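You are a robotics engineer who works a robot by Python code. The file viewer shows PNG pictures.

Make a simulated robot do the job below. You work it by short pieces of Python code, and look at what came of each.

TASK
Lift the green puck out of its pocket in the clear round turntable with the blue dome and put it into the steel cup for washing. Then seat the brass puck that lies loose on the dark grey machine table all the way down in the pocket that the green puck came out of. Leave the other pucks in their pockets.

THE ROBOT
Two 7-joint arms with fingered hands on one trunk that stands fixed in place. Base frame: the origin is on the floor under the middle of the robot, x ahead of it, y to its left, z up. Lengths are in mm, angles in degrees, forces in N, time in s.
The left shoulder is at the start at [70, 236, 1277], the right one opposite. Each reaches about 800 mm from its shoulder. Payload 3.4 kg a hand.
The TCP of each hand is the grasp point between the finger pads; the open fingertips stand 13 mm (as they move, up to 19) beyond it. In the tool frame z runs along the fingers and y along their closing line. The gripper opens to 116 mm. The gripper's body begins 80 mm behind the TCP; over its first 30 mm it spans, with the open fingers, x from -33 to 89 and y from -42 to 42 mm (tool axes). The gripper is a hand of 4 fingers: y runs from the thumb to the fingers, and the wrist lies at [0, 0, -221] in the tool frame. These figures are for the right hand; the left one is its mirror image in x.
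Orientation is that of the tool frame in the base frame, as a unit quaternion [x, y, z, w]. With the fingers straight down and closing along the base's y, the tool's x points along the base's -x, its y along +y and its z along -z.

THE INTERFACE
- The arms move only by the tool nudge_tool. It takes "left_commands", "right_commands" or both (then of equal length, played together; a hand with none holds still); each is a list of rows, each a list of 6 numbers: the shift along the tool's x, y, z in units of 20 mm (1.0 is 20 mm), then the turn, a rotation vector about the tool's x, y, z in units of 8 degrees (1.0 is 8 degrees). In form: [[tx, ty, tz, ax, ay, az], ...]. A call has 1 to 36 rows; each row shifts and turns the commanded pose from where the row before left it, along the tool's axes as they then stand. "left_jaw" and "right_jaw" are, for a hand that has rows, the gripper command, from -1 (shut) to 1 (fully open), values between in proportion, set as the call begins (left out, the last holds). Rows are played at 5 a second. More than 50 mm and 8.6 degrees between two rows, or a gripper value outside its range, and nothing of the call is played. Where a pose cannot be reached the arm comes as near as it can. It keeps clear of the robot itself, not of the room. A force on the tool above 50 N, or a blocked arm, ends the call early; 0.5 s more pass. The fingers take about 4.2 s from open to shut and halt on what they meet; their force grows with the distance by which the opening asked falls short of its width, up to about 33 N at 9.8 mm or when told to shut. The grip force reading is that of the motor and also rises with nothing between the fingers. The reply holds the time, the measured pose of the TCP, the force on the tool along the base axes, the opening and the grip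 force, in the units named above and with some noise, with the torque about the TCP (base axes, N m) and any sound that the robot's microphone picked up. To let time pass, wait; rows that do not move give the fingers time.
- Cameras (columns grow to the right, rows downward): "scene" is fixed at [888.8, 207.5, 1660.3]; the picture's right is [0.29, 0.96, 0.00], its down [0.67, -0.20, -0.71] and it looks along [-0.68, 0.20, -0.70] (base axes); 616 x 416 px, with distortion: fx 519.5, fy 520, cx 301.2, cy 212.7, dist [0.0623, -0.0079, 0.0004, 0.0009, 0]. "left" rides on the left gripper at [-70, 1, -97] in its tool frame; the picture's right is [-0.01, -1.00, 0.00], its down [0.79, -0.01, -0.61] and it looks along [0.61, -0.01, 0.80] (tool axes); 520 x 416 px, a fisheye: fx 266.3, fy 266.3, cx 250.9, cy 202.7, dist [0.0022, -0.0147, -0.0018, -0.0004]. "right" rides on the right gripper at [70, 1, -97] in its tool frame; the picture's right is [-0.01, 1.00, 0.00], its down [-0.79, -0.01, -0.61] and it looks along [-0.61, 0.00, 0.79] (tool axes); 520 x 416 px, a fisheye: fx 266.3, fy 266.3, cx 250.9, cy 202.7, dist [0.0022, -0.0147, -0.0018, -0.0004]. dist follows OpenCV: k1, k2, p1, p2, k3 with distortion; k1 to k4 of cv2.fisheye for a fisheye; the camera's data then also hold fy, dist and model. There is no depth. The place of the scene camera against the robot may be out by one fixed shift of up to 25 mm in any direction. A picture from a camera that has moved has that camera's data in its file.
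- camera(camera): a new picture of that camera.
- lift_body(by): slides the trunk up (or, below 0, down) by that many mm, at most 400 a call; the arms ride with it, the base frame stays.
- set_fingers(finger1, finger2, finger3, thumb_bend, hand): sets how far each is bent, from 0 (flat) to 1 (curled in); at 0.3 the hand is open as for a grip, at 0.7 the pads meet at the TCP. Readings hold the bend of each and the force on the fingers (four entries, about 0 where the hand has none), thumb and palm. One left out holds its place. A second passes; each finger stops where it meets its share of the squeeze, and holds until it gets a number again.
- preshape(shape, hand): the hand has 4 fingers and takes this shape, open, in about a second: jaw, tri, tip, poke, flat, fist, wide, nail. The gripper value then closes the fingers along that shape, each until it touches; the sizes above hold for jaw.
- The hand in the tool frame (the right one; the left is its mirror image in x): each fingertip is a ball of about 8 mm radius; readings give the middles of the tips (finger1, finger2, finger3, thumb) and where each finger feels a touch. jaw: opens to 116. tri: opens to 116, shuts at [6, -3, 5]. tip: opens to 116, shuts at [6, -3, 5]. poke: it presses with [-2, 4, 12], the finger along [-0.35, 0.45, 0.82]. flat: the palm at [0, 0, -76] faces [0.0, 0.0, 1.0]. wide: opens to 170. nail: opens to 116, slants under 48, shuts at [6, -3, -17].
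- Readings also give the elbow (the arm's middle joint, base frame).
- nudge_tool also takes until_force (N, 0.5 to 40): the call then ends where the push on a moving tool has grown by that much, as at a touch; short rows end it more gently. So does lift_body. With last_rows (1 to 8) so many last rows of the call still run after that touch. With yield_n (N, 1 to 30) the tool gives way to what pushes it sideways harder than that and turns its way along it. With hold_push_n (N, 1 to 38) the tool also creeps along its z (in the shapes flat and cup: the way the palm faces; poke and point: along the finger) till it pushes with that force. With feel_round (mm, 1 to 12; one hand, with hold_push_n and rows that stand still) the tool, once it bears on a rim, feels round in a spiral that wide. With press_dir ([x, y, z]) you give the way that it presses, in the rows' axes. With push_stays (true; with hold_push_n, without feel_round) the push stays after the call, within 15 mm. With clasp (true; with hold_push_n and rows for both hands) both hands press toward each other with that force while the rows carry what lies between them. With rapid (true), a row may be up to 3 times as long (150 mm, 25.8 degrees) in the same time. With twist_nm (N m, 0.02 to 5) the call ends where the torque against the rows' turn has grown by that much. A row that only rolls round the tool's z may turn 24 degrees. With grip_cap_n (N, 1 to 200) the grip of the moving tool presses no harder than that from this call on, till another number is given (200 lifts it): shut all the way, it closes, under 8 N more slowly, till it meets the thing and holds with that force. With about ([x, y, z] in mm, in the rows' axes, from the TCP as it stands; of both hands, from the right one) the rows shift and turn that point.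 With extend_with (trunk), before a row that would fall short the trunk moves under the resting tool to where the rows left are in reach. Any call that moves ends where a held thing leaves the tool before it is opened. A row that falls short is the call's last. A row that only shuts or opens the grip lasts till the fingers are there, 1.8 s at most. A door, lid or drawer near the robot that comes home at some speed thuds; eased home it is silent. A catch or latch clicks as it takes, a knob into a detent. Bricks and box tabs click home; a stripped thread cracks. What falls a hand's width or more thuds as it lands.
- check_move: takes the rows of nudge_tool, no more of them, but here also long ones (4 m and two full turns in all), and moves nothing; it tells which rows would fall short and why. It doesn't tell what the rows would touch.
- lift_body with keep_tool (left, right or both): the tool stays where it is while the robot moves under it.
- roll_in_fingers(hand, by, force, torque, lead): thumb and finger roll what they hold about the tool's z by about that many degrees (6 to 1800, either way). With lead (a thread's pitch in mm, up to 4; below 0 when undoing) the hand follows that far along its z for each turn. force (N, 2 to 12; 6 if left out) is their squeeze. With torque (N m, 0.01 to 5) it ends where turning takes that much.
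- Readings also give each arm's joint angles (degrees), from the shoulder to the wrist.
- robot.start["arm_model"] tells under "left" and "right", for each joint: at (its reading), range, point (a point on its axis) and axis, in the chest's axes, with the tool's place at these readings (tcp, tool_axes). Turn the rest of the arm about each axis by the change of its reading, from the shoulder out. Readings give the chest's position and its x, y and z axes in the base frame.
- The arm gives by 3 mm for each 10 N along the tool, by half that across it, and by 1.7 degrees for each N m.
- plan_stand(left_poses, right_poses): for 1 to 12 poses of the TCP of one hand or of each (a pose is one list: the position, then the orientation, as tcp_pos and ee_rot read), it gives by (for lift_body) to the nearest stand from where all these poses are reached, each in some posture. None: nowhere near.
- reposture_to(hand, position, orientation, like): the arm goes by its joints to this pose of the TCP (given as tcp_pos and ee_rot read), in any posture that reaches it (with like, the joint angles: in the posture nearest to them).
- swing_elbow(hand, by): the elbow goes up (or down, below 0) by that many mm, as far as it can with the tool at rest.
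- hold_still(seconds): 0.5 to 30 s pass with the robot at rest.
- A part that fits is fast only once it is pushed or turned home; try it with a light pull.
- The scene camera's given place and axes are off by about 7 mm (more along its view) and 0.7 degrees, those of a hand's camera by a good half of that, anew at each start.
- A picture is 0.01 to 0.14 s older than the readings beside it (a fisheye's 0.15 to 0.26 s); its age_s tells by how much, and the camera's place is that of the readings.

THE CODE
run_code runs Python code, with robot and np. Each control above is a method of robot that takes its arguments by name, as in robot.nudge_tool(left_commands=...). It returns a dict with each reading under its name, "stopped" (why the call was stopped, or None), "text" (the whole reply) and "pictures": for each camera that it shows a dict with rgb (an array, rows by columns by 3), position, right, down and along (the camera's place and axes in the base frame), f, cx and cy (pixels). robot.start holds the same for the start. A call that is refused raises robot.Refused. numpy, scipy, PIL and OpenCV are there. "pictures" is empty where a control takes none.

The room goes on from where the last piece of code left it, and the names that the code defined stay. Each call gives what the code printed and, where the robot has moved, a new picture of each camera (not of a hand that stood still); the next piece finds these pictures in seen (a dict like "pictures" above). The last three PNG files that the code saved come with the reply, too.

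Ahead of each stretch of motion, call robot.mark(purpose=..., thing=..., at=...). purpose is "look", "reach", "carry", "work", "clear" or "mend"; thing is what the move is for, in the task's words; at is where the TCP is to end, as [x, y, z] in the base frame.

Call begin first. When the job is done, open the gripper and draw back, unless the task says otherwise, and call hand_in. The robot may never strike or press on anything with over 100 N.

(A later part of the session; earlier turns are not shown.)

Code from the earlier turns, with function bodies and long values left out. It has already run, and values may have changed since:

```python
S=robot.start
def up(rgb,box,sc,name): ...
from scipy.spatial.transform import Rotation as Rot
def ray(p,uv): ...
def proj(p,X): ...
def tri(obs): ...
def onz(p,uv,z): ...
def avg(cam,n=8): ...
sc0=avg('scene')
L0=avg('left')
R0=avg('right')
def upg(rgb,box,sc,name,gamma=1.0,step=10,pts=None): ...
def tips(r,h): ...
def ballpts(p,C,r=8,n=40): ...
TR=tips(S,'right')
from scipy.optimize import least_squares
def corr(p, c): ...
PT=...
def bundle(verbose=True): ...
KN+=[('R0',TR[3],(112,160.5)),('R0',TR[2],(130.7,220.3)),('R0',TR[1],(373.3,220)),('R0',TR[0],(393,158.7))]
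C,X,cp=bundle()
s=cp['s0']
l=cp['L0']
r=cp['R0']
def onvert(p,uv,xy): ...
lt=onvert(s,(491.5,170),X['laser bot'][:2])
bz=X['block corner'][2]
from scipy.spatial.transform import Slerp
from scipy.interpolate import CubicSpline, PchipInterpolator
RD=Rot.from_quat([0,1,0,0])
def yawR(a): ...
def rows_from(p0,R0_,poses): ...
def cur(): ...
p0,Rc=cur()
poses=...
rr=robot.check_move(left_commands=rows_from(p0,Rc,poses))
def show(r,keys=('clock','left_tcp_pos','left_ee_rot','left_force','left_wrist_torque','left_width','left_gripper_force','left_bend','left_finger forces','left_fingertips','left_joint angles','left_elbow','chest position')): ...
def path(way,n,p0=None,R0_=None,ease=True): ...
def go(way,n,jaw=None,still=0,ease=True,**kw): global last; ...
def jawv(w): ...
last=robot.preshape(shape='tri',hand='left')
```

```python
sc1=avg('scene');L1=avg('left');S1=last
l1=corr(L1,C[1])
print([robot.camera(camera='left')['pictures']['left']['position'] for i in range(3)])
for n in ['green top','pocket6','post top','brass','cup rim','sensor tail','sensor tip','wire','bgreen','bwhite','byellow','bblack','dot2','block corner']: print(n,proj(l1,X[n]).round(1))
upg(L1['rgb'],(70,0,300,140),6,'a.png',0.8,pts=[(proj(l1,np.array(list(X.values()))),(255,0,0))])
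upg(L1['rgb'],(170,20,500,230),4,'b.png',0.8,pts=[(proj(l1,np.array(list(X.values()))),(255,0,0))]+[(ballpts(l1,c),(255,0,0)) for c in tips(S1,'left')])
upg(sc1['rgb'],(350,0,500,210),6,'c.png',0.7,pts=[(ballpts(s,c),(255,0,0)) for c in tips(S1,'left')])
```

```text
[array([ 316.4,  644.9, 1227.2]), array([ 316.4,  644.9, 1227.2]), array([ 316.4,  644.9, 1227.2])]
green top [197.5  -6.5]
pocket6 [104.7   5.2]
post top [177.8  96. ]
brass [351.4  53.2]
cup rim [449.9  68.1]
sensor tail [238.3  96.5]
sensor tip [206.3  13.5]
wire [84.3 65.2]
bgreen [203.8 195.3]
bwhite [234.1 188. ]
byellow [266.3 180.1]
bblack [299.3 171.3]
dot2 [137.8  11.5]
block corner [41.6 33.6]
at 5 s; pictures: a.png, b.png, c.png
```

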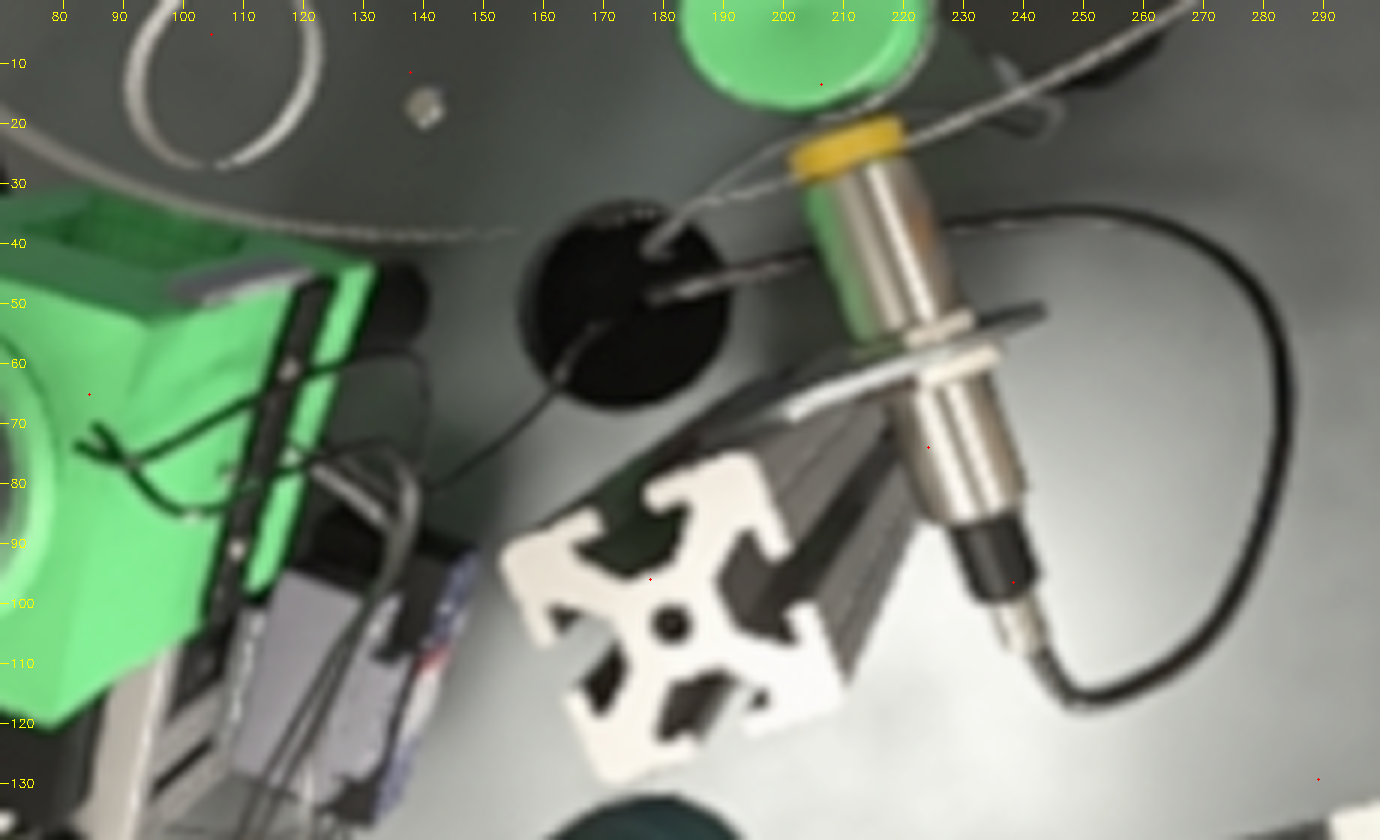

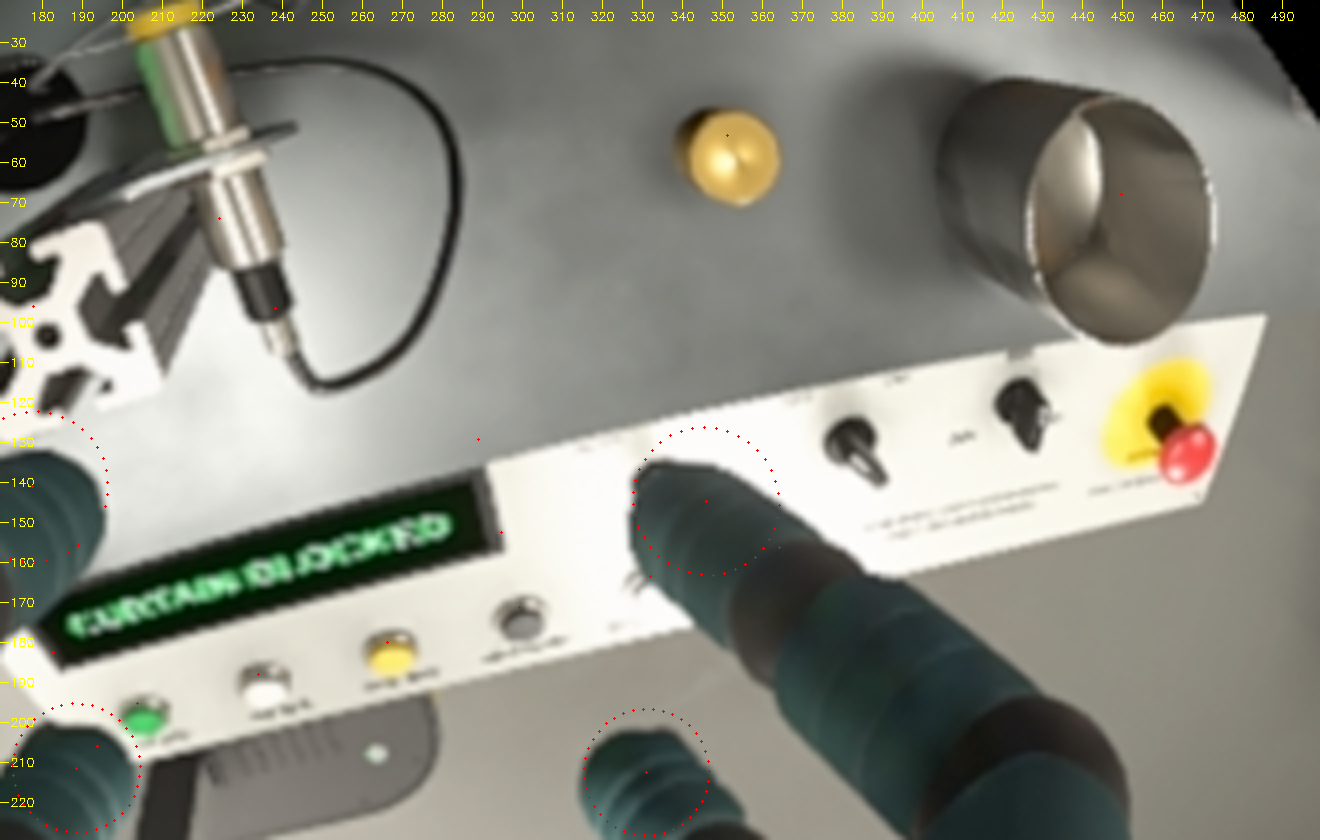

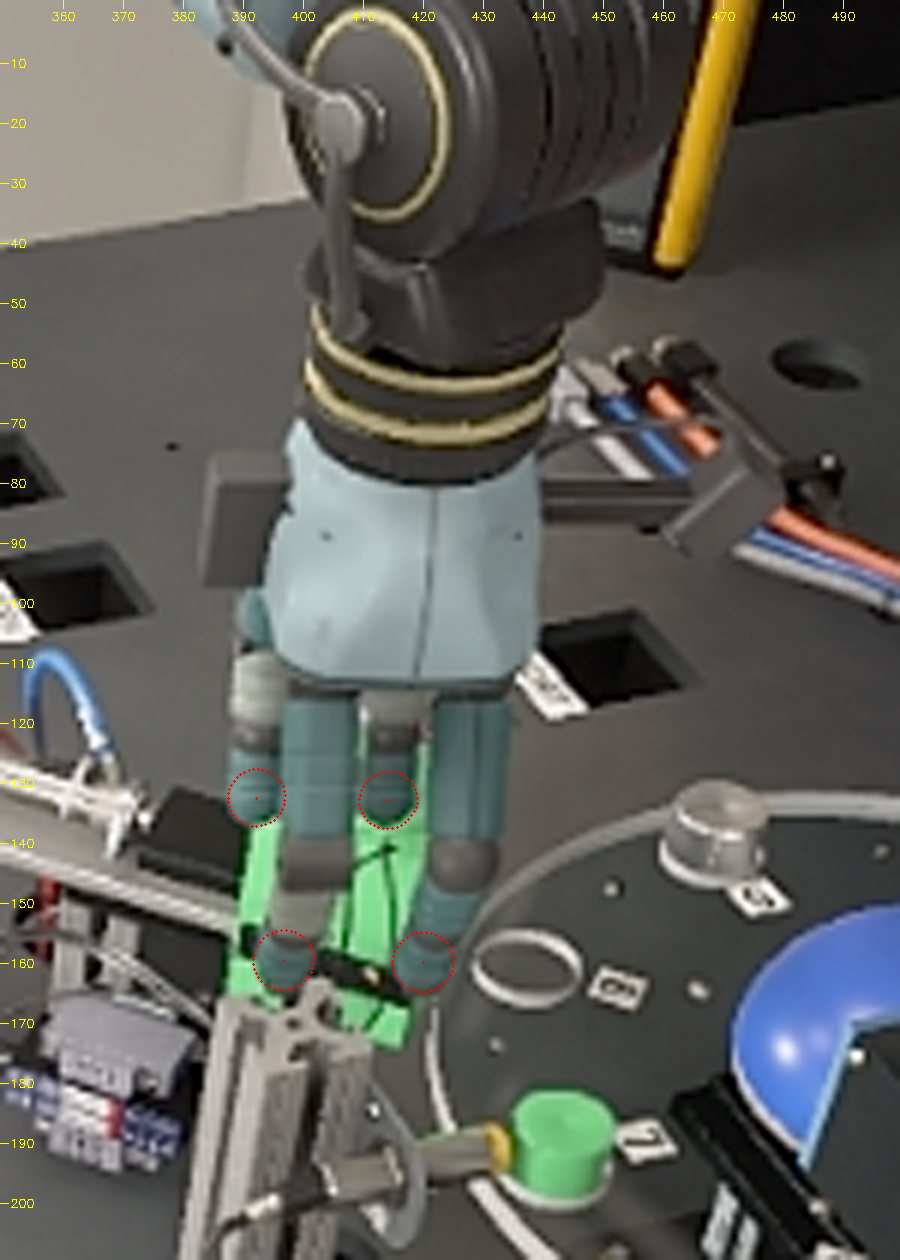

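```python
def intool(p,r,h='left'):
    R=Rot.from_quat(r[h+'_ee_rot']).inv()
    return R.apply(p['position']-np.array(r[h+'_tcp_pos'])).round(2),R.apply(np.array([p['right'],p['down'],p['along']])).round(4).tolist()
print(intool(S['pictures']['left'],S));print(intool(L0,S));print(intool(R0,S,'right'))
print(last['pictures'].keys())
if 'left' in last['pictures']: print(intool(last['pictures']['left'],S1))
print(intool(seen['left'],S1) if 'left' in seen else None);print(intool(L1,S1))
print({k:v for k,v in robot.camera(camera='left').items() if k!='pictures'})
print([m for m in dir(robot) if not m.startswith('_')])
```

```text
(array([-72.2,   0.4, -95.9]), [[-0.0093, -1.0, -0.0006], [0.7952, -0.0071, -0.6062], [0.6062, -0.0061, 0.7953]])
(array([-72.2,   0.4, -95.9]), [[-0.0093, -1.0, -0.0006], [0.7952, -0.0071, -0.6062], [0.6062, -0.0061, 0.7953]])
(array([ 69.6 ,   0.7 , -97.96]), [[-0.0088, 1.0, 0.0019], [-0.794, -0.0059, -0.608], [-0.6079, -0.0068, 0.794]])
dict_keys([])
(array([-68.85,   0.37, -95.4 ]), [[-0.0108, -1.0, -0.0004], [0.7944, -0.0083, -0.6074], [0.6073, -0.0069, 0.7944]])
(array([-68.85,   0.37, -95.4 ]), [[-0.0108, -1.0, -0.0004], [0.7944, -0.0083, -0.6074], [0.6073, -0.0069, 0.7944]])
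{'stopped': None, 'text': 'taken', 'taken': ''}
['Refused', 'start']
at 5 s; pictures: none, as the robot has not moved
```

```python
RL=np.array([[-0.0095,-1.0,0],[0.7946,-0.0075,-0.607],[0.607,-0.006,0.7946]])
RR=np.array([[-0.0088,1.0,0.0019],[-0.794,-0.0059,-0.608],[-0.6079,-0.0068,0.794]])
def fromtcp(p,pos,quat,h='left'):
    R=Rot.from_quat(quat);q=dict(p)
    q['position']=np.array(pos)+R.apply([-70 if h=='left' else 70,1,-97])
    q['right'],q['down'],q['along']=R.apply(RL if h=='left' else RR)
    return q
pics={'s0':(sc0,0,0.01),'L0':(fromtcp(L0,[309.5,359.15,1237.5],S['left_ee_rot']),1,0.3),'R0':(fromtcp(R0,S['right_tcp_pos'],S['right_ee_rot'],'right'),2,0.3),
'L1':(fromtcp(L1,S1['left_tcp_pos'],S1['left_ee_rot']),1,1.0)}
for n,uv in {'pocket6':(106.7,10.5),'post top':(181.4,103.4),'brass':(353,58.9),'cup rim':(449.8,74.3),'sensor tail':(239.3,104),'sensor tip':(210,22),'wire':(86.5,73.5),'bgreen':(205.2,200),'bwhite':(235.5,192.3),'byellow':(267.3,184.2),'bblack':(299.9,175.4),'dot2':(140.2,17.4),'dc2':(290.8,135.2),'dc1':(295.5,157.2),'dc3':(184.3,187)}.items(): PT[n].append(('L1',uv))
T1=tips(S1,'left')
print(proj(s,T1))
KN+=[('s0',T1[0],(414.3,132.7)),('s0',T1[1],(392.2,132.3)),('s0',T1[2],(396.7,159.2)),('s0',T1[3],(420,159.5))]
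def bundle(verbose=True):
    names=list(PT);pk=list(pics);npk=len(pk)
    X0=np.array([tri([(pics[a][0],uv) for a,uv in PT[n]])[0] for n in names])
    sig=np.array([15,15,15,.7,.7,.7,4,4,4,.4,.4,.4,4,4,4,.4,.4,.4])
    sig=np.r_[sig,np.concatenate([[pics[k][2]]*3+[min(pics[k][2],0.08)]*3 for k in pk])];m=len(sig)
    def cams(x):
        C=x[:18].reshape(3,6);D=x[18:m].reshape(-1,6)
        c0={k:corr(pics[k][0],C[pics[k][1]]) for k in pk}
        return C,D,c0,{k:corr(c0[k],D[i]) for i,k in enumerate(pk)}
    idx={k:[(i,uv) for i,n in enumerate(names) for a,uv in PT[n] if a==k] for k in pk}
    def f(x):
        C,D,c0,cp=cams(x);X=x[m:].reshape(-1,3)
        r=[x[:m]/sig]
        for k in pk:
            r.append(((proj(cp[k],X[[i for i,_ in idx[k]]])-np.array([uv for _,uv in idx[k]]))/0.5).ravel())
        for a,Xi,uv in KN: r.append((proj(c0[a],Xi)-uv)/(0.7 if a[0]=='s' else 2))
        return np.concatenate(r)
    s=least_squares(f,np.r_[np.zeros(m),X0.ravel()],loss='soft_l1',f_scale=1.5)
    C,D,c0,cp=cams(s.x);X=dict(zip(names,s.x[m:].reshape(-1,3)))
    sd=np.sqrt(np.diag(np.linalg.inv(s.jac.T@s.jac)))
    if verbose:
        print(C.round(2));print(sd[:18].reshape(3,6).round(2));print(dict(zip(pk,D.round(2).tolist())))
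        for i,n in enumerate(names): print(n,X[n].round(1),sd[m+3*i:m+3+3*i].round(1),[(a,(proj(cp[a],X[n])-uv).round(1).tolist()) for a,uv in PT[n]])
        print([(a,(proj(c0[a],Xi)-uv).round(1).tolist()) for a,Xi,uv in KN])
    return C,X,cp
C,X,cp=bundle();s=cp['s0']
```

```text
[[414.15529186 132.80129586]
 [392.16930427 132.44758447]
 [396.71198374 159.52066406]
 [419.92360773 159.83955052]]
[[  8.53  -1.28 -16.06  -1.13   0.2    0.27]
 [ -4.65   1.2    1.59   0.02   0.09  -0.22]
 [ -1.    -1.11  -0.03  -0.06   0.17  -0.07]]
[[2.3  2.84 1.26 0.21 0.16 0.12]
 [0.81 0.63 0.9  0.17 0.16 0.14]
 [0.83 0.75 1.05 0.24 0.17 0.16]]
{'s0': [-0.0, 0.0, 0.0, -0.0, -0.0, 0.0], 'L0': [0.04, 0.03, -0.1, -0.03, -0.01, 0.01], 'R0': [0.02, -0.01, 0.0, -0.0, 0.01, 0.0], 'L1': [-0.28, -1.08, 0.01, 0.04, 0.02, -0.03]}
green top [278.7 686.7 987.9] [1.8 2.  2.6] [('s0', [-0.2, 0.2]), ('L0', [-0.2, 0.1])]
puck8 top [372.6 722.7 992.2] [1.4 1.9 2.3] [('s0', [0.2, -0.3]), ('L0', [0.3, -0.1])]
puck5 top [150.6 814.4 990.6] [3.  3.2 3.3] [('s0', [0.0, -0.0]), ('L0', [0.0, -0.0])]
pocket6 [188.2 725.  970.2] [1.8 1.5 2.5] [('s0', [0.2, 0.2]), ('L0', [-0.1, -0.1]), ('L1', [-0.1, 0.2])]
label6 [210.2 746.8 973.7] [2.5 2.7 3.2] [('s0', [-0.1, 0.3]), ('L0', [-0.2, 0.2])]
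label5 [183.  815.1 975.3] [2.8 3.1 3.2] [('s0', [-0.0, 0.1]), ('L0', [-0.1, 0.1])]
dot1 [151.8 777.5 965.3] [3.1 3.2 3.6] [('s0', [0.1, -0.2]), ('L0', [0.1, -0.1])]
dot2 [216.2 700.  965.1] [1.5 1.3 2.3] [('s0', [0.0, 0.2]), ('L0', [-0.2, -0.1]), ('L1', [-0.1, 0.1])]
dot3 [218.9 771.7 974. ] [2.4 2.7 3. ] [('s0', [-0.0, 0.1]), ('L0', [-0.1, 0.1])]
post top [ 239.3  607.9 1017.6] [1.1 0.9 1.5] [('s0', [0.2, 0.1]), ('L0', [-0.1, -0.4]), ('L1', [-0.2, 0.2])]
brass [429.  579.3 879.6] [1.  1.1 1.7] [('s0', [-0.1, 0.0]), ('L0', [-0.5, -0.3]), ('R0', [-0.2, 0.1]), ('L1', [-0.3, 0.2])]
sensor tail [280.1 582.8 983.4] [1.  0.9 1.5] [('s0', [0.0, -0.2]), ('L0', [0.3, 0.3]), ('L1', [0.2, -0.2])]
wire [ 175.8  668.6 1026.5] [1.6 1.1 1.8] [('s0', [-0.3, -0.2]), ('L0', [-0.1, 0.4]), ('L1', [0.2, -0.2])]
cup rim [557.  553.8 926.5] [1.  1.2 1.5] [('s0', [-0.1, -0.2]), ('R0', [-0.4, -0.1]), ('L1', [0.2, -0.2])]
bgreen [118.1 353.4 775.3] [1.8 1.3 3.1] [('s0', [0.1, -0.1]), ('L0', [0.2, 0.2]), ('L1', [0.2, -0.2])]
bwhite [186.5 353.  775.9] [1.5 1.2 2.8] [('s0', [0.2, 0.0]), ('L0', [0.1, 0.0]), ('L1', [-0.0, 0.0])]
byellow [254.9 353.2 776.3] [1.4 1.1 2.6] [('s0', [0.2, 0.1]), ('L0', [0.1, 0.1]), ('L1', [-0.0, 0.1])]
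bblack [323.4 353.4 774.5] [1.3 1.  2.3] [('s0', [0.1, 0.2]), ('L0', [0.0, 0.1]), ('R0', [0.1, -0.1]), ('L1', [0.0, 0.1])]
bgrey [391.9 353.5 775.4] [1.4 1.  2.4] [('s0', [-0.1, 0.1]), ('L0', [-0.0, -0.0]), ('R0', [0.1, -0.1])]
bblue [460.4 353.6 776.9] [1.5 1.2 2.6] [('s0', [-0.1, 0.1]), ('R0', [0.2, -0.1])]
dc1 [323.4 403.5 786.7] [1.2 1.  2.2] [('s0', [-0.2, -0.1]), ('L0', [-0.2, -0.1]), ('R0', [-0.1, -0.2]), ('L1', [0.1, -0.1])]
dc2 [323.8 458.9 806.4] [1.2 1.  2.1] [('s0', [-0.2, -0.4]), ('L0', [0.2, -0.1]), ('R0', [-0.2, 0.4]), ('L1', [-0.1, -0.2])]
dc3 [ 93.2 403.1 785.2] [1.8 1.3 3. ] [('s0', [0.1, 0.0]), ('L0', [0.1, 0.1]), ('L1', [0.0, -0.0])]
dc4 [ 92.4 459.8 803.4] [4.1 1.8 6. ] [('s0', [-0.0, 0.0]), ('L0', [-0.0, -0.0])]
screw [ 76.2 321.7 757.6] [3.9 1.5 5.8] [('s0', [0.2, 0.1]), ('L0', [0.2, 0.1])]
pulley [495.2 653.3 925.7] [1.2 1.8 2.1] [('s0', [0.0, -0.0]), ('R0', [-0.0, 0.0])]
gpulley [643.8 643.8 971.7] [1.  1.8 2.1] [('s0', [-0.1, 0.2]), ('R0', [0.7, -0.0])]
laser bot [ 369.1  704.  1045. ] [1.3 1.7 2. ] [('s0', [0.1, -0.1]), ('L0', [0.1, -0.1])]
sensor tip [280.4 664.7 987.6] [1.1 1.  2. ] [('s0', [0.1, -0.7]), ('L0', [0.4, -0.5]), ('L1', [-0.1, -0.1])]
block corner [ 147.9  722.5 1028.4] [3.1 2.9 3.3] [('s0', [-0.1, 0.4]), ('L0', [-0.2, 0.3])]
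post base [257.1 589.5 856.9] [2.  1.8 3.6] [('s0', [-0.1, 0.1]), ('L0', [-0.1, 0.0])]
[('L0', [1.2, -0.3]), ('L0', [0.7, 0.4]), ('L0', [-1.8, 0.7]), ('L0', [-1.7, 0.7]), ('s0', [-0.5, -0.4]), ('s0', [0.3, -0.1]), ('s0', [0.1, -0.6]), ('s0', [-0.2, 0.3]), ('s0', [0.4, -0.3]), ('s0', [-0.1, 0.7]), ('R0', [-0.8, 0.1]), ('R0', [0.3, 0.4]), ('R0', [0.8, -0.5]), ('R0', [-1.1, 0.1]), ('s0', [0.1, -0.1]), ('s0', [0.2, -0.0]), ('s0', [0.2, 0.1]), ('s0', [0.2, 0.1])]
at 5 s; pictures: none, as the robot has not moved
```

```python
def ori(yaw,lean): return Rot.from_euler('z',yaw,degrees=True)*Rot.from_euler('y',-lean,degrees=True)*RD
PIN=np.array([18.8,0,5.])
def pinch(P,yaw,lean=20): R=ori(yaw,lean);return (np.array(P,float)-R.apply(PIN),R)
lt_=corr(fromtcp(L1,[0,0,0],[0,0,0,1]),C[1])
def onx(p,uv,x): d=ray(p,uv);return (p['position']+d*(x-p['position'][0])/d[0]).round(1)
print('PIP open116',onx(lt_,(84,201),-29),'open56',onx(lt_,(89,198),-29),'thumb',onx(lt_,(430,212),-21), 'DIP thumb',onx(lt_,(368,171),-21))
l1=cp['L1']
print('block base',tri([(s,(417,174)),(l1,(132,44)),(cp['L0'],(77,157))]),'block top corner',tri([(s,(422,143)),(l1,(90,60))]))
print('post corners',[onz(l1,uv,X['post top'][2]) for uv in [(152,91),(195,74),(211,117),(170,131)]])
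print('bracket top',tri([(s,(411,180)),(l1,(201,68.5))]))
print('sensor dia',onz(l1,(201,26),985),onz(l1,(219.5,19),985))
G=np.array([279.5,686,984]);B=np.array([429,579.3,873]);CU=np.array([557,554,915])
poses=[pinch(G+[0,0,50],90),pinch(G,90),pinch(G+[0,0,50],90),pinch((370,610,1060),65),pinch(CU+[0,0,60],35),pinch(CU,35),pinch(CU+[0,0,40],35),pinch(B+[0,0,70],40),pinch(B,40),pinch(B+[0,0,150],50),pinch(G+[0,0,60],90),pinch(G,90)]
print(robot.check_move(left_commands=rows_from(*cur(),poses))['text'])
```

```text
PIP open116 [-29.   51.5 -45.4] open56 [-29.   50.5 -44. ] thumb [-21.  -54.7 -38.8] DIP thumb [-21.  -39.6 -14.1]
block base (array([192.5, 680.2, 953.9]), [3.1, 1.0, 3.9]) block top corner (array([ 187.4,  677.9, 1029. ]), [1.8, 1.8])
post corners [array([ 220.3,  627.4, 1017.6]), array([ 259.3,  627. , 1017.6]), array([ 258.5,  588.3, 1017.6]), array([ 220. ,  588.6, 1017.6])]
bracket top (array([ 261.3,  627. , 1005.5]), [2.0, 2.0])
sensor dia [271.6 664.2 985. ] [288.6 664.6 985. ]
every row is in reach
left fingertips at the last pose, as now bent (base frame): [[243.0, 722.0, 996.0], [243.0, 686.0, 983.0], [315.0, 686.0, 983.0], [315.0, 722.0, 996.0]]
at 5 s; pictures: scene
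```

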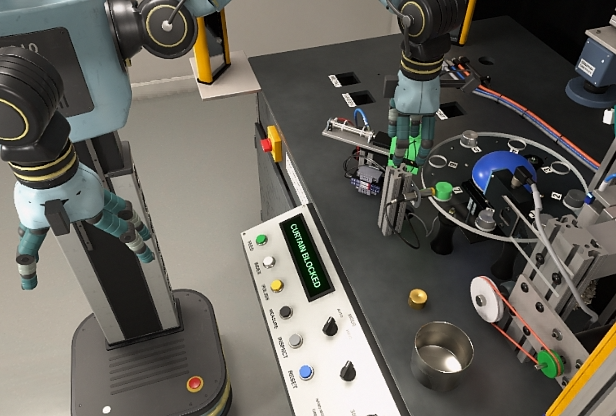

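```python
robot.mark(purpose='reach',thing='green puck',at=pinch(G,90)[0].round(1).tolist())
go([pinch((281,665,1080),87,15),pinch(G+[0,0,36],90)],10,jaw=jawv(50),still=3)
def pinpt(r=None):
    r=r or last
    return (np.array(r['left_tcp_pos'])+Rot.from_quat(r['left_ee_rot']).apply(PIN)).round(1)
print('pinch',pinpt())
sc2=avg('scene');L2=avg('left');S2=last
print(intool(L2,S2))
pics['L2']=(fromtcp(L2,S2['left_tcp_pos'],S2['left_ee_rot']),1,0.3)
l2=corr(pics['L2'][0],C[1])
def circ(c,r,n=48):
    t=np.linspace(0,2*np.pi,n,endpoint=False);return np.array(c)+r*np.c_[np.cos(t),np.sin(t),0*t]
upg(L2['rgb'],(190,90,330,230),8,'a.png',0.8,pts=[(proj(l2,circ((279.5,686,990),16)),(255,0,0))])
upg(L2['rgb'],(0,0,520,340),3,'b.png',0.8,step=20,pts=[(proj(l2,np.array(list(X.values()))),(255,0,0))])
upg(sc2['rgb'],(380,60,540,230),7,'c.png',0.7,pts=[(ballpts(s,c),(255,0,0)) for c in tips(S2,'left')])
```

```text
stopped: None
clock: 7.6
left_tcp_pos: [279.0, 701.6, 1030.3]
left_ee_rot: [-0.695, 0.697, 0.122, 0.124]
left_force: [0.3, 0.0, -0.7]
left_mean force: [0.21, 0.06, 0.04]
left_wrist_torque: [0.03, -0.01, 0.02]
left_width: 49.5
left_gripper_force: 0.0
left_shape: tri
left_bend: [0.53, 0.53, 0.53, 0.53]
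left_finger forces: [0.1, 0.1, 0.0, 0.1, 0.0, 0.0]
left_fingertips: [[-19.3, 33.5, 4.5], [19.4, 33.1, 5.3], [19.0, -33.3, 5.1], [-19.3, -33.5, 5.2]]
left_joint angles: [13.5, 121.0, -54.9, 92.6, -78.7, 47.9, -12.8]
left_elbow: [56.3, 482.3, 1399.6]
left joints allow a turn about the tool's z of: [160.0, -240.0]
chest position: [3.4, 3.2, 1278.5]
pinch [ 279.   685.7 1019.2]
(array([-70.72,  -1.05, -96.08]), [[-0.0073, -1.0, 0.0017], [0.7948, -0.0069, -0.6069], [0.6069, -0.0031, 0.7949]])
at 8 s; pictures: scene, left, a.png, b.png, c.png
```

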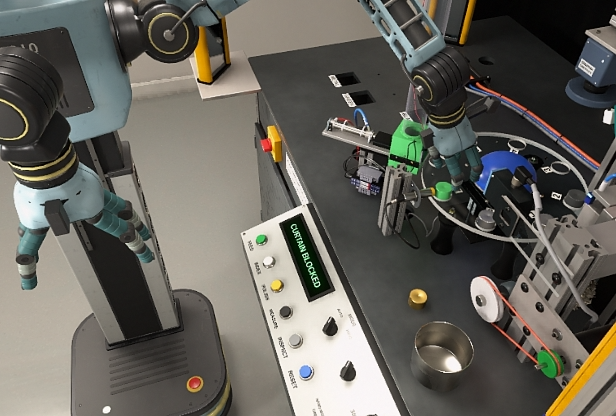

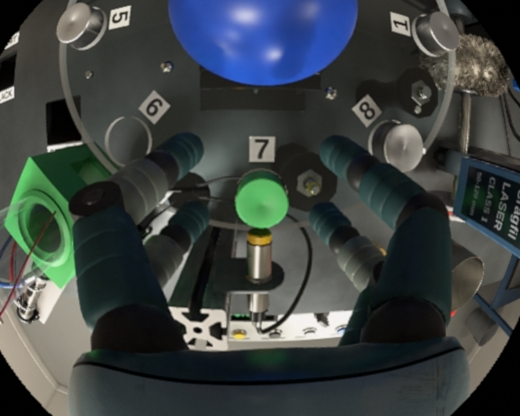

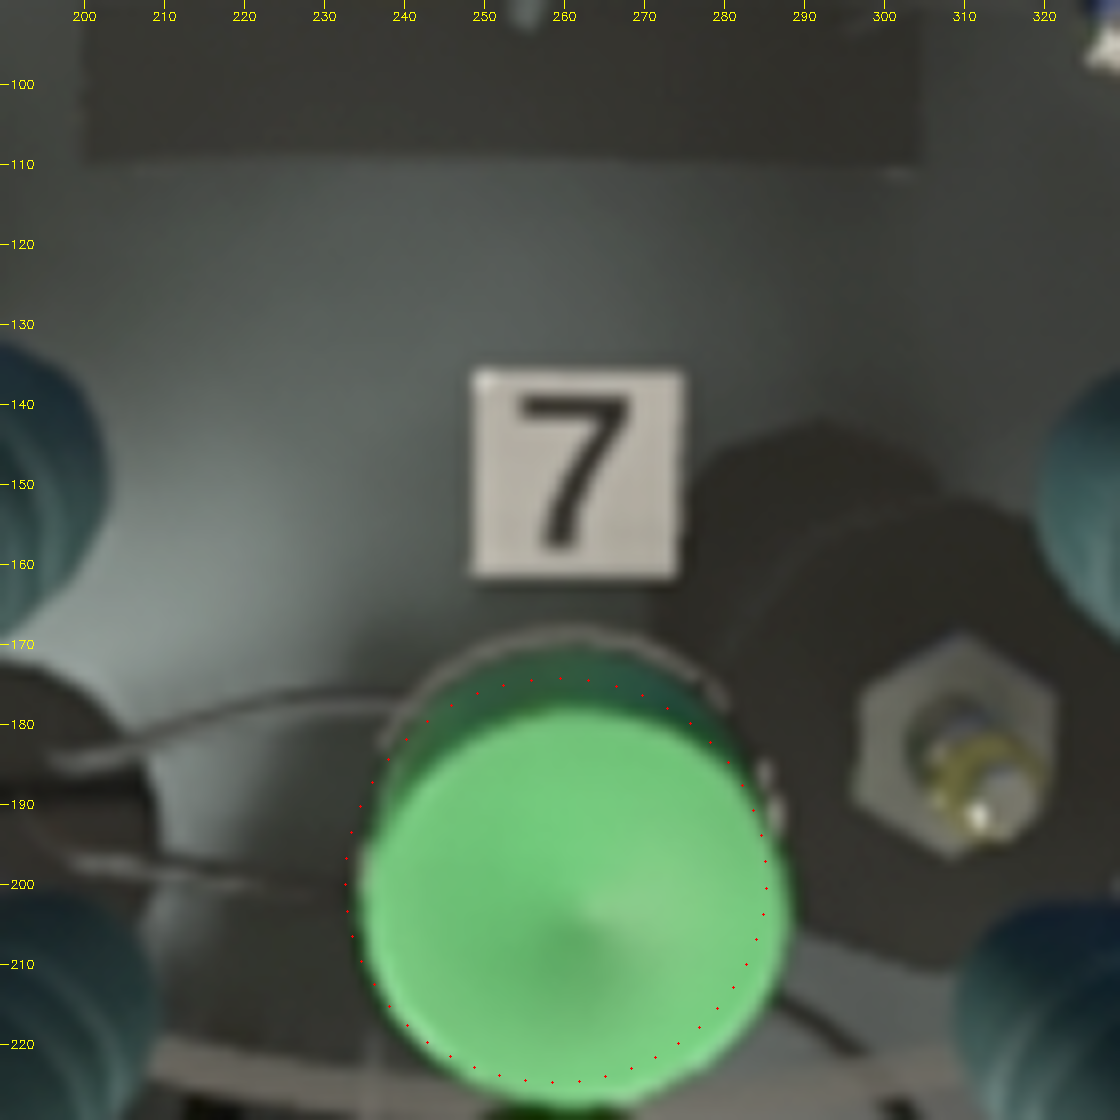

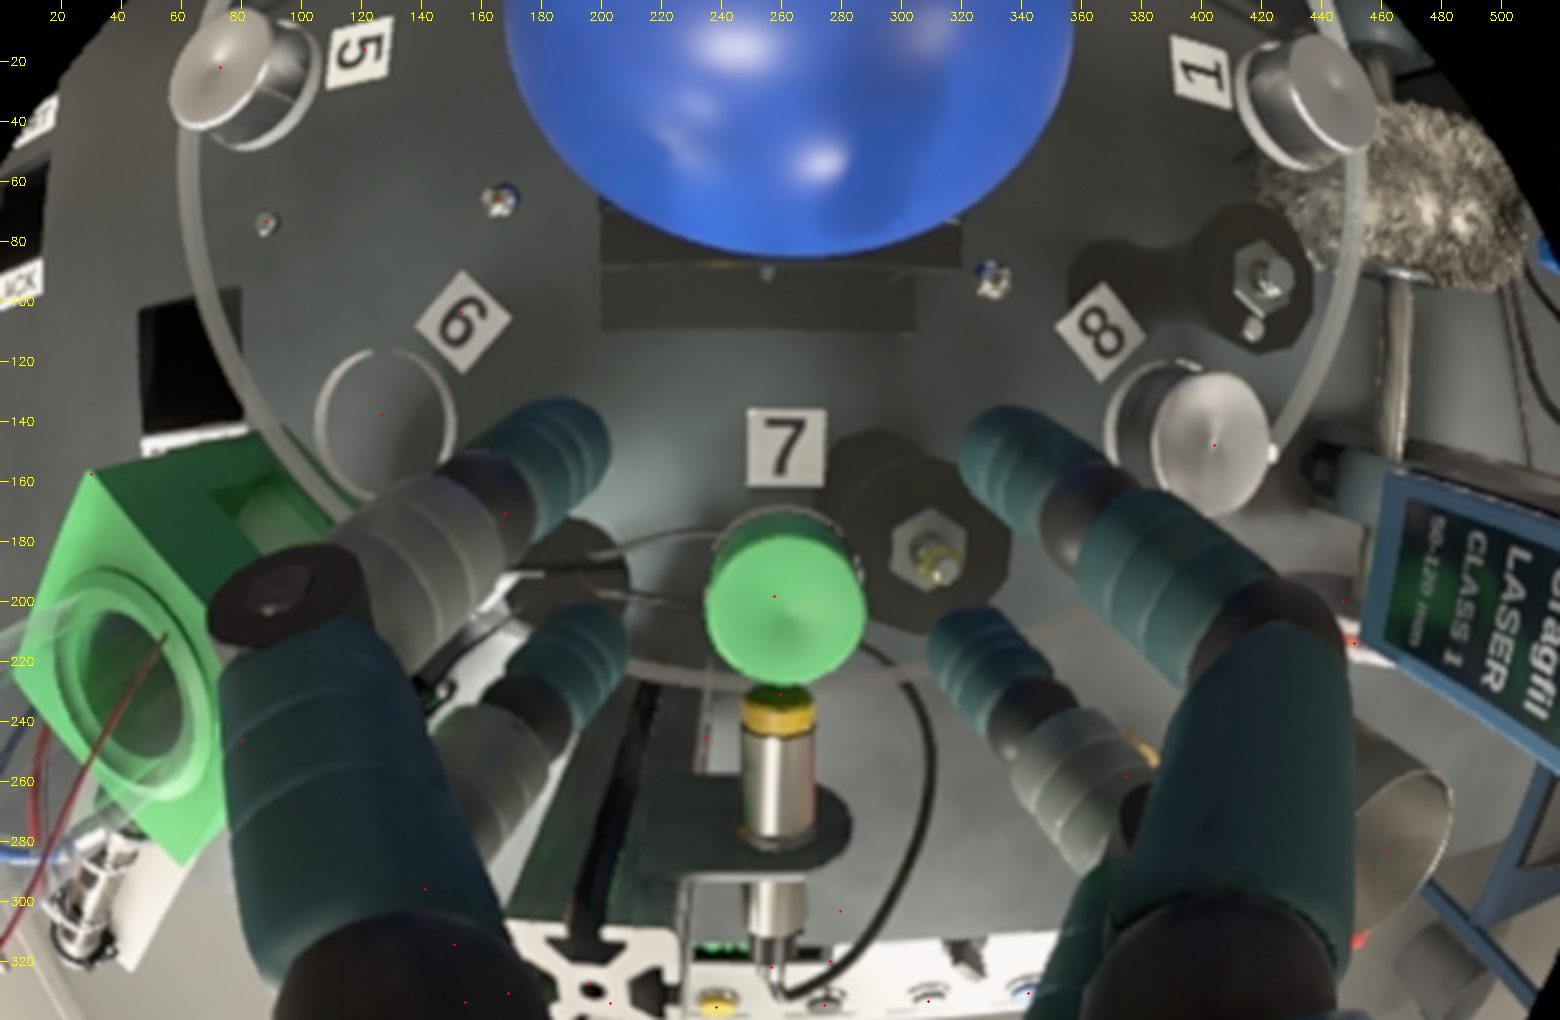

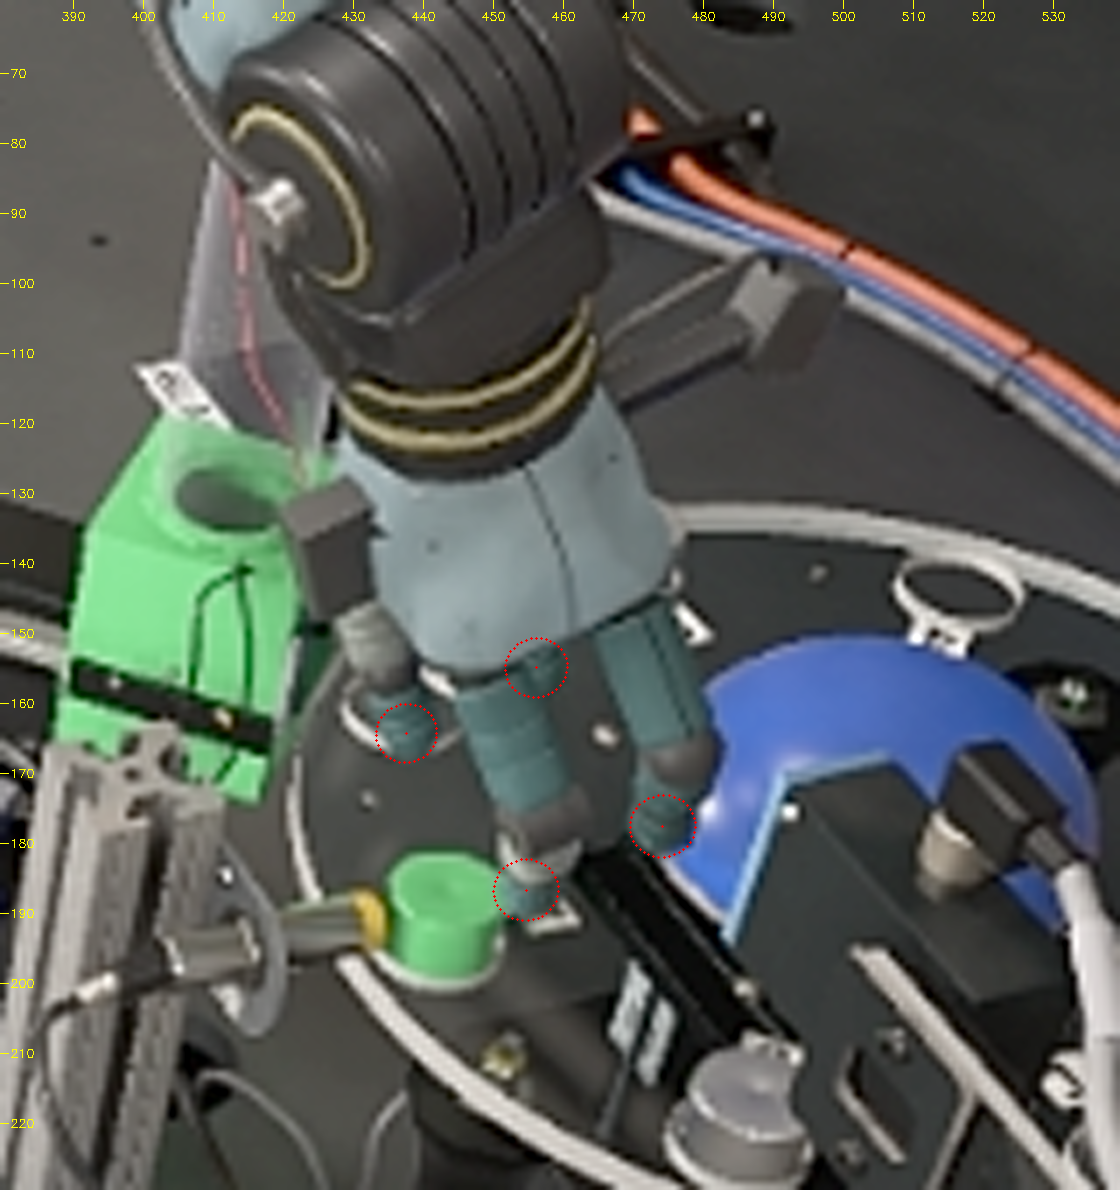

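```python
for n,uv in {'green top':(261.6,203.3),'puck8 top':(403.3,147.5),'puck5 top':(73.5,22.5),'pocket6':(127.7,141),'label6':(153.7,106.5),'label5':(119,16.8),'dot1':(88,74),'dot3':(166,66.2),'post top':(197.3,329.7),'block corner':(29.8,156),'byellow':(238.3,334.9)}.items(): PT[n].append(('L2',uv))
PT['label7']=[('s0',(456.7,190)),('L2',(261.5,148.7))]
T2=tips(S2,'left')
KN+=[('s0',T2[1],(437.6,164.2)),('s0',T2[2],(454.6,186.3)),('s0',T2[3],(474,177))]
KN+=[('L2',T2[0],(184.5,150.5)),('L2',T2[1],(193.3,217)),('L2',T2[2],(324.7,218)),('L2',T2[3],(337.7,153))]
C,X,cp=bundle();s=cp['s0'];l2=cp['L2']
gt=X['green top']
upg(L2['rgb'],(160,120,360,250),7,'a.png',0.8,pts=[(proj(l2,circ(gt,16)),(255,0,0)),(proj(l2,circ([gt[0],gt[1],X['label7'][2]],16)),(255,255,0))]+[(ballpts(l2,c),(255,0,0)) for c in T2])
upg(L1['rgb'],(160,0,260,50),10,'b.png',0.8,pts=[(proj(cp['L1'],circ(gt,16)),(255,0,0))])
upg(sc0['rgb'],(415,150,475,210),16,'c.png',0.8,pts=[(proj(s,circ(gt,16)),(255,0,0)),(proj(s,circ([gt[0],gt[1],X['label7'][2]],16)),(255,0,255)),(proj(s,circ([*X['pocket6'][:2],X['label6'][2]],17)),(255,0,255))])
```

```text
[[  8.31  -0.3  -15.67  -1.06   0.21   0.32]
 [ -4.39   0.82   1.34  -0.05   0.06  -0.16]
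 [ -0.93  -1.04  -0.01  -0.03   0.15  -0.03]]
[[1.79 2.45 1.15 0.18 0.11 0.12]
 [0.54 0.47 0.69 0.14 0.13 0.11]
 [0.83 0.73 1.06 0.22 0.17 0.15]]
{'s0': [-0.0, -0.0, 0.0, -0.0, -0.0, 0.0], 'L0': [0.03, 0.02, -0.16, -0.02, -0.01, 0.0], 'R0': [0.03, -0.01, 0.0, -0.0, 0.01, 0.01], 'L1': [0.13, -0.54, 0.62, 0.04, 0.02, -0.04], 'L2': [-0.01, -0.08, 0.01, -0.01, 0.0, 0.03]}
green top [281.1 684.6 990.9] [0.5 0.5 1.1] [('s0', [-0.2, 0.2]), ('L0', [-0.7, -0.5]), ('L2', [-0.2, 0.0])]
puck8 top [372.6 723.  991.6] [0.7 0.6 0.9] [('s0', [0.4, -0.1]), ('L0', [0.4, 0.1]), ('L2', [0.0, 0.1])]
puck5 top [151.9 813.8 991.1] [1.9 1.5 2.3] [('s0', [0.1, 0.2]), ('L0', [-0.0, -0.2]), ('L2', [-0.2, 0.0])]
pocket6 [190.  723.2 972.6] [0.9 0.5 1.4] [('s0', [0.0, 0.0]), ('L0', [-0.3, -0.1]), ('L1', [0.0, 0.4]), ('L2', [0.0, -0.1])]
label6 [211.4 745.1 975.5] [0.8 0.6 1.6] [('s0', [-0.4, 0.2]), ('L0', [-0.3, 0.2]), ('L2', [0.0, -0.0])]
label5 [182.3 815.  975.5] [1.5 1.4 2.3] [('s0', [-0.2, -0.1]), ('L0', [0.1, 0.6]), ('L2', [0.3, -0.1])]
dot1 [152.2 777.3 965.8] [1.4 0.9 2. ] [('s0', [0.1, -0.2]), ('L0', [0.2, 0.0]), ('L2', [0.0, 0.0])]
dot2 [217.2 699.  966.3] [1.  0.9 1.9] [('s0', [-0.0, 0.2]), ('L0', [-0.2, -0.1]), ('L1', [-0.1, 0.1])]
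dot3 [219.3 771.7 974. ] [0.8 0.8 1.7] [('s0', [0.1, 0.2]), ('L0', [-0.1, 0.1]), ('L2', [-0.0, 0.0])]
post top [ 240.4  607.2 1018.9] [0.5 0.6 0.9] [('s0', [0.2, 0.0]), ('L0', [-0.3, -0.4]), ('L1', [0.0, 0.4]), ('L2', [-0.1, -0.1])]
brass [429.2 578.5 880.3] [0.8 0.8 1.3] [('s0', [-0.1, -0.0]), ('L0', [-0.4, -0.3]), ('R0', [-0.2, 0.1]), ('L1', [-0.3, 0.1])]
sensor tail [280.6 582.3 984.2] [0.7 0.6 1.3] [('s0', [-0.0, -0.3]), ('L0', [0.3, 0.3]), ('L1', [0.3, -0.2])]
wire [ 176.9  667.9 1027.4] [1.2 0.8 1.5] [('s0', [-0.4, -0.1]), ('L0', [-0.1, 0.3]), ('L1', [0.2, -0.2])]
cup rim [557.  553.1 926.9] [0.8 1.  1.2] [('s0', [-0.2, -0.2]), ('R0', [-0.5, -0.1]), ('L1', [0.3, -0.3])]
bgreen [118.7 353.3 776.8] [1.5 1.  2.6] [('s0', [0.1, -0.1]), ('L0', [0.2, 0.1]), ('L1', [0.1, -0.1])]
bwhite [186.9 352.9 777.3] [1.3 1.  2.4] [('s0', [0.2, 0.1]), ('L0', [0.2, 0.0]), ('L1', [-0.1, 0.1])]
byellow [254.8 353.  776.6] [1.1 0.9 2. ] [('s0', [0.2, 0.2]), ('L0', [0.1, 0.1]), ('L1', [-0.2, -0.2]), ('L2', [0.0, 0.3])]
bblack [323.5 353.2 775.6] [1.1 0.8 1.9] [('s0', [0.1, 0.2]), ('L0', [0.1, 0.1]), ('R0', [0.1, -0.1]), ('L1', [0.0, 0.1])]
bgrey [391.8 353.3 776.3] [1.2 0.9 2.1] [('s0', [-0.0, 0.1]), ('L0', [0.0, -0.1]), ('R0', [0.1, -0.1])]
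bblue [460.3 353.2 777.7] [1.3 1.1 2.3] [('s0', [-0.1, 0.1]), ('R0', [0.2, -0.1])]
dc1 [323.5 403.2 787.8] [1.  0.8 1.8] [('s0', [-0.2, -0.1]), ('L0', [-0.1, -0.2]), ('R0', [-0.0, -0.2]), ('L1', [0.1, -0.1])]
dc2 [324.  458.5 807.4] [1.  0.8 1.7] [('s0', [-0.2, -0.4]), ('L0', [0.2, -0.1]), ('R0', [-0.1, 0.4]), ('L1', [-0.2, -0.3])]
dc3 [ 93.9 403.  786.7] [1.6 1.  2.6] [('s0', [0.1, 0.1]), ('L0', [0.1, 0.1]), ('L1', [-0.0, 0.0])]
dc4 [ 93.1 459.5 804.9] [3.9 1.6 5.7] [('s0', [-0.0, 0.0]), ('L0', [-0.0, -0.0])]
screw [ 76.6 321.7 759. ] [3.8 1.2 5.5] [('s0', [0.2, 0.1]), ('L0', [0.2, 0.1])]
pulley [495.4 652.5 926.3] [1.1 1.6 1.9] [('s0', [0.0, -0.0]), ('R0', [-0.0, 0.0])]
gpulley [643.9 643.  972. ] [0.9 1.6 1.9] [('s0', [-0.1, 0.2]), ('R0', [0.6, -0.0])]
laser bot [ 369.7  703.3 1045.5] [1.  1.5 1.7] [('s0', [0.1, -0.1]), ('L0', [0.1, -0.1])]
sensor tip [281.1 663.9 988.5] [0.7 0.7 1.7] [('s0', [-0.0, -0.7]), ('L0', [0.4, -0.5]), ('L1', [-0.0, -0.1])]
block corner [ 147.   723.7 1027.5] [1.2 0.6 1.2] [('s0', [0.2, 0.4]), ('L0', [-0.1, 0.5]), ('L2', [0.0, 0.0])]
post base [257.6 589.  858. ] [1.8 1.7 3.3] [('s0', [-0.1, 0.1]), ('L0', [-0.1, 0.0])]
label7 [281.4 716.  974.6] [0.6 0.5 1.4] [('s0', [-0.4, -0.1]), ('L2', [0.1, -0.1])]
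[('L0', [1.1, 0.5]), ('L0', [0.6, 0.9]), ('L0', [-2.3, 0.9]), ('L0', [-2.3, 1.1]), ('s0', [-0.5, -0.5]), ('s0', [0.2, -0.1]), ('s0', [0.1, -0.7]), ('s0', [-0.2, 0.3]), ('s0', [0.5, -0.3]), ('s0', [-0.2, 0.8]), ('R0', [-0.8, 0.2]), ('R0', [0.3, 0.5]), ('R0', [0.9, -0.6]), ('R0', [-1.1, -0.0]), ('s0', [0.1, -0.2]), ('s0', [0.2, -0.1]), ('s0', [0.3, 0.1]), ('s0', [0.2, 0.0]), ('s0', [-0.1, -0.0]), ('s0', [0.1, 0.3]), ('s0', [0.2, 0.4]), ('L2', [-0.7, -0.6]), ('L2', [1.4, 0.7]), ('L2', [-1.0, 0.5]), ('L2', [0.8, -1.3])]
at 8 s; pictures: a.png, b.png, c.png
```

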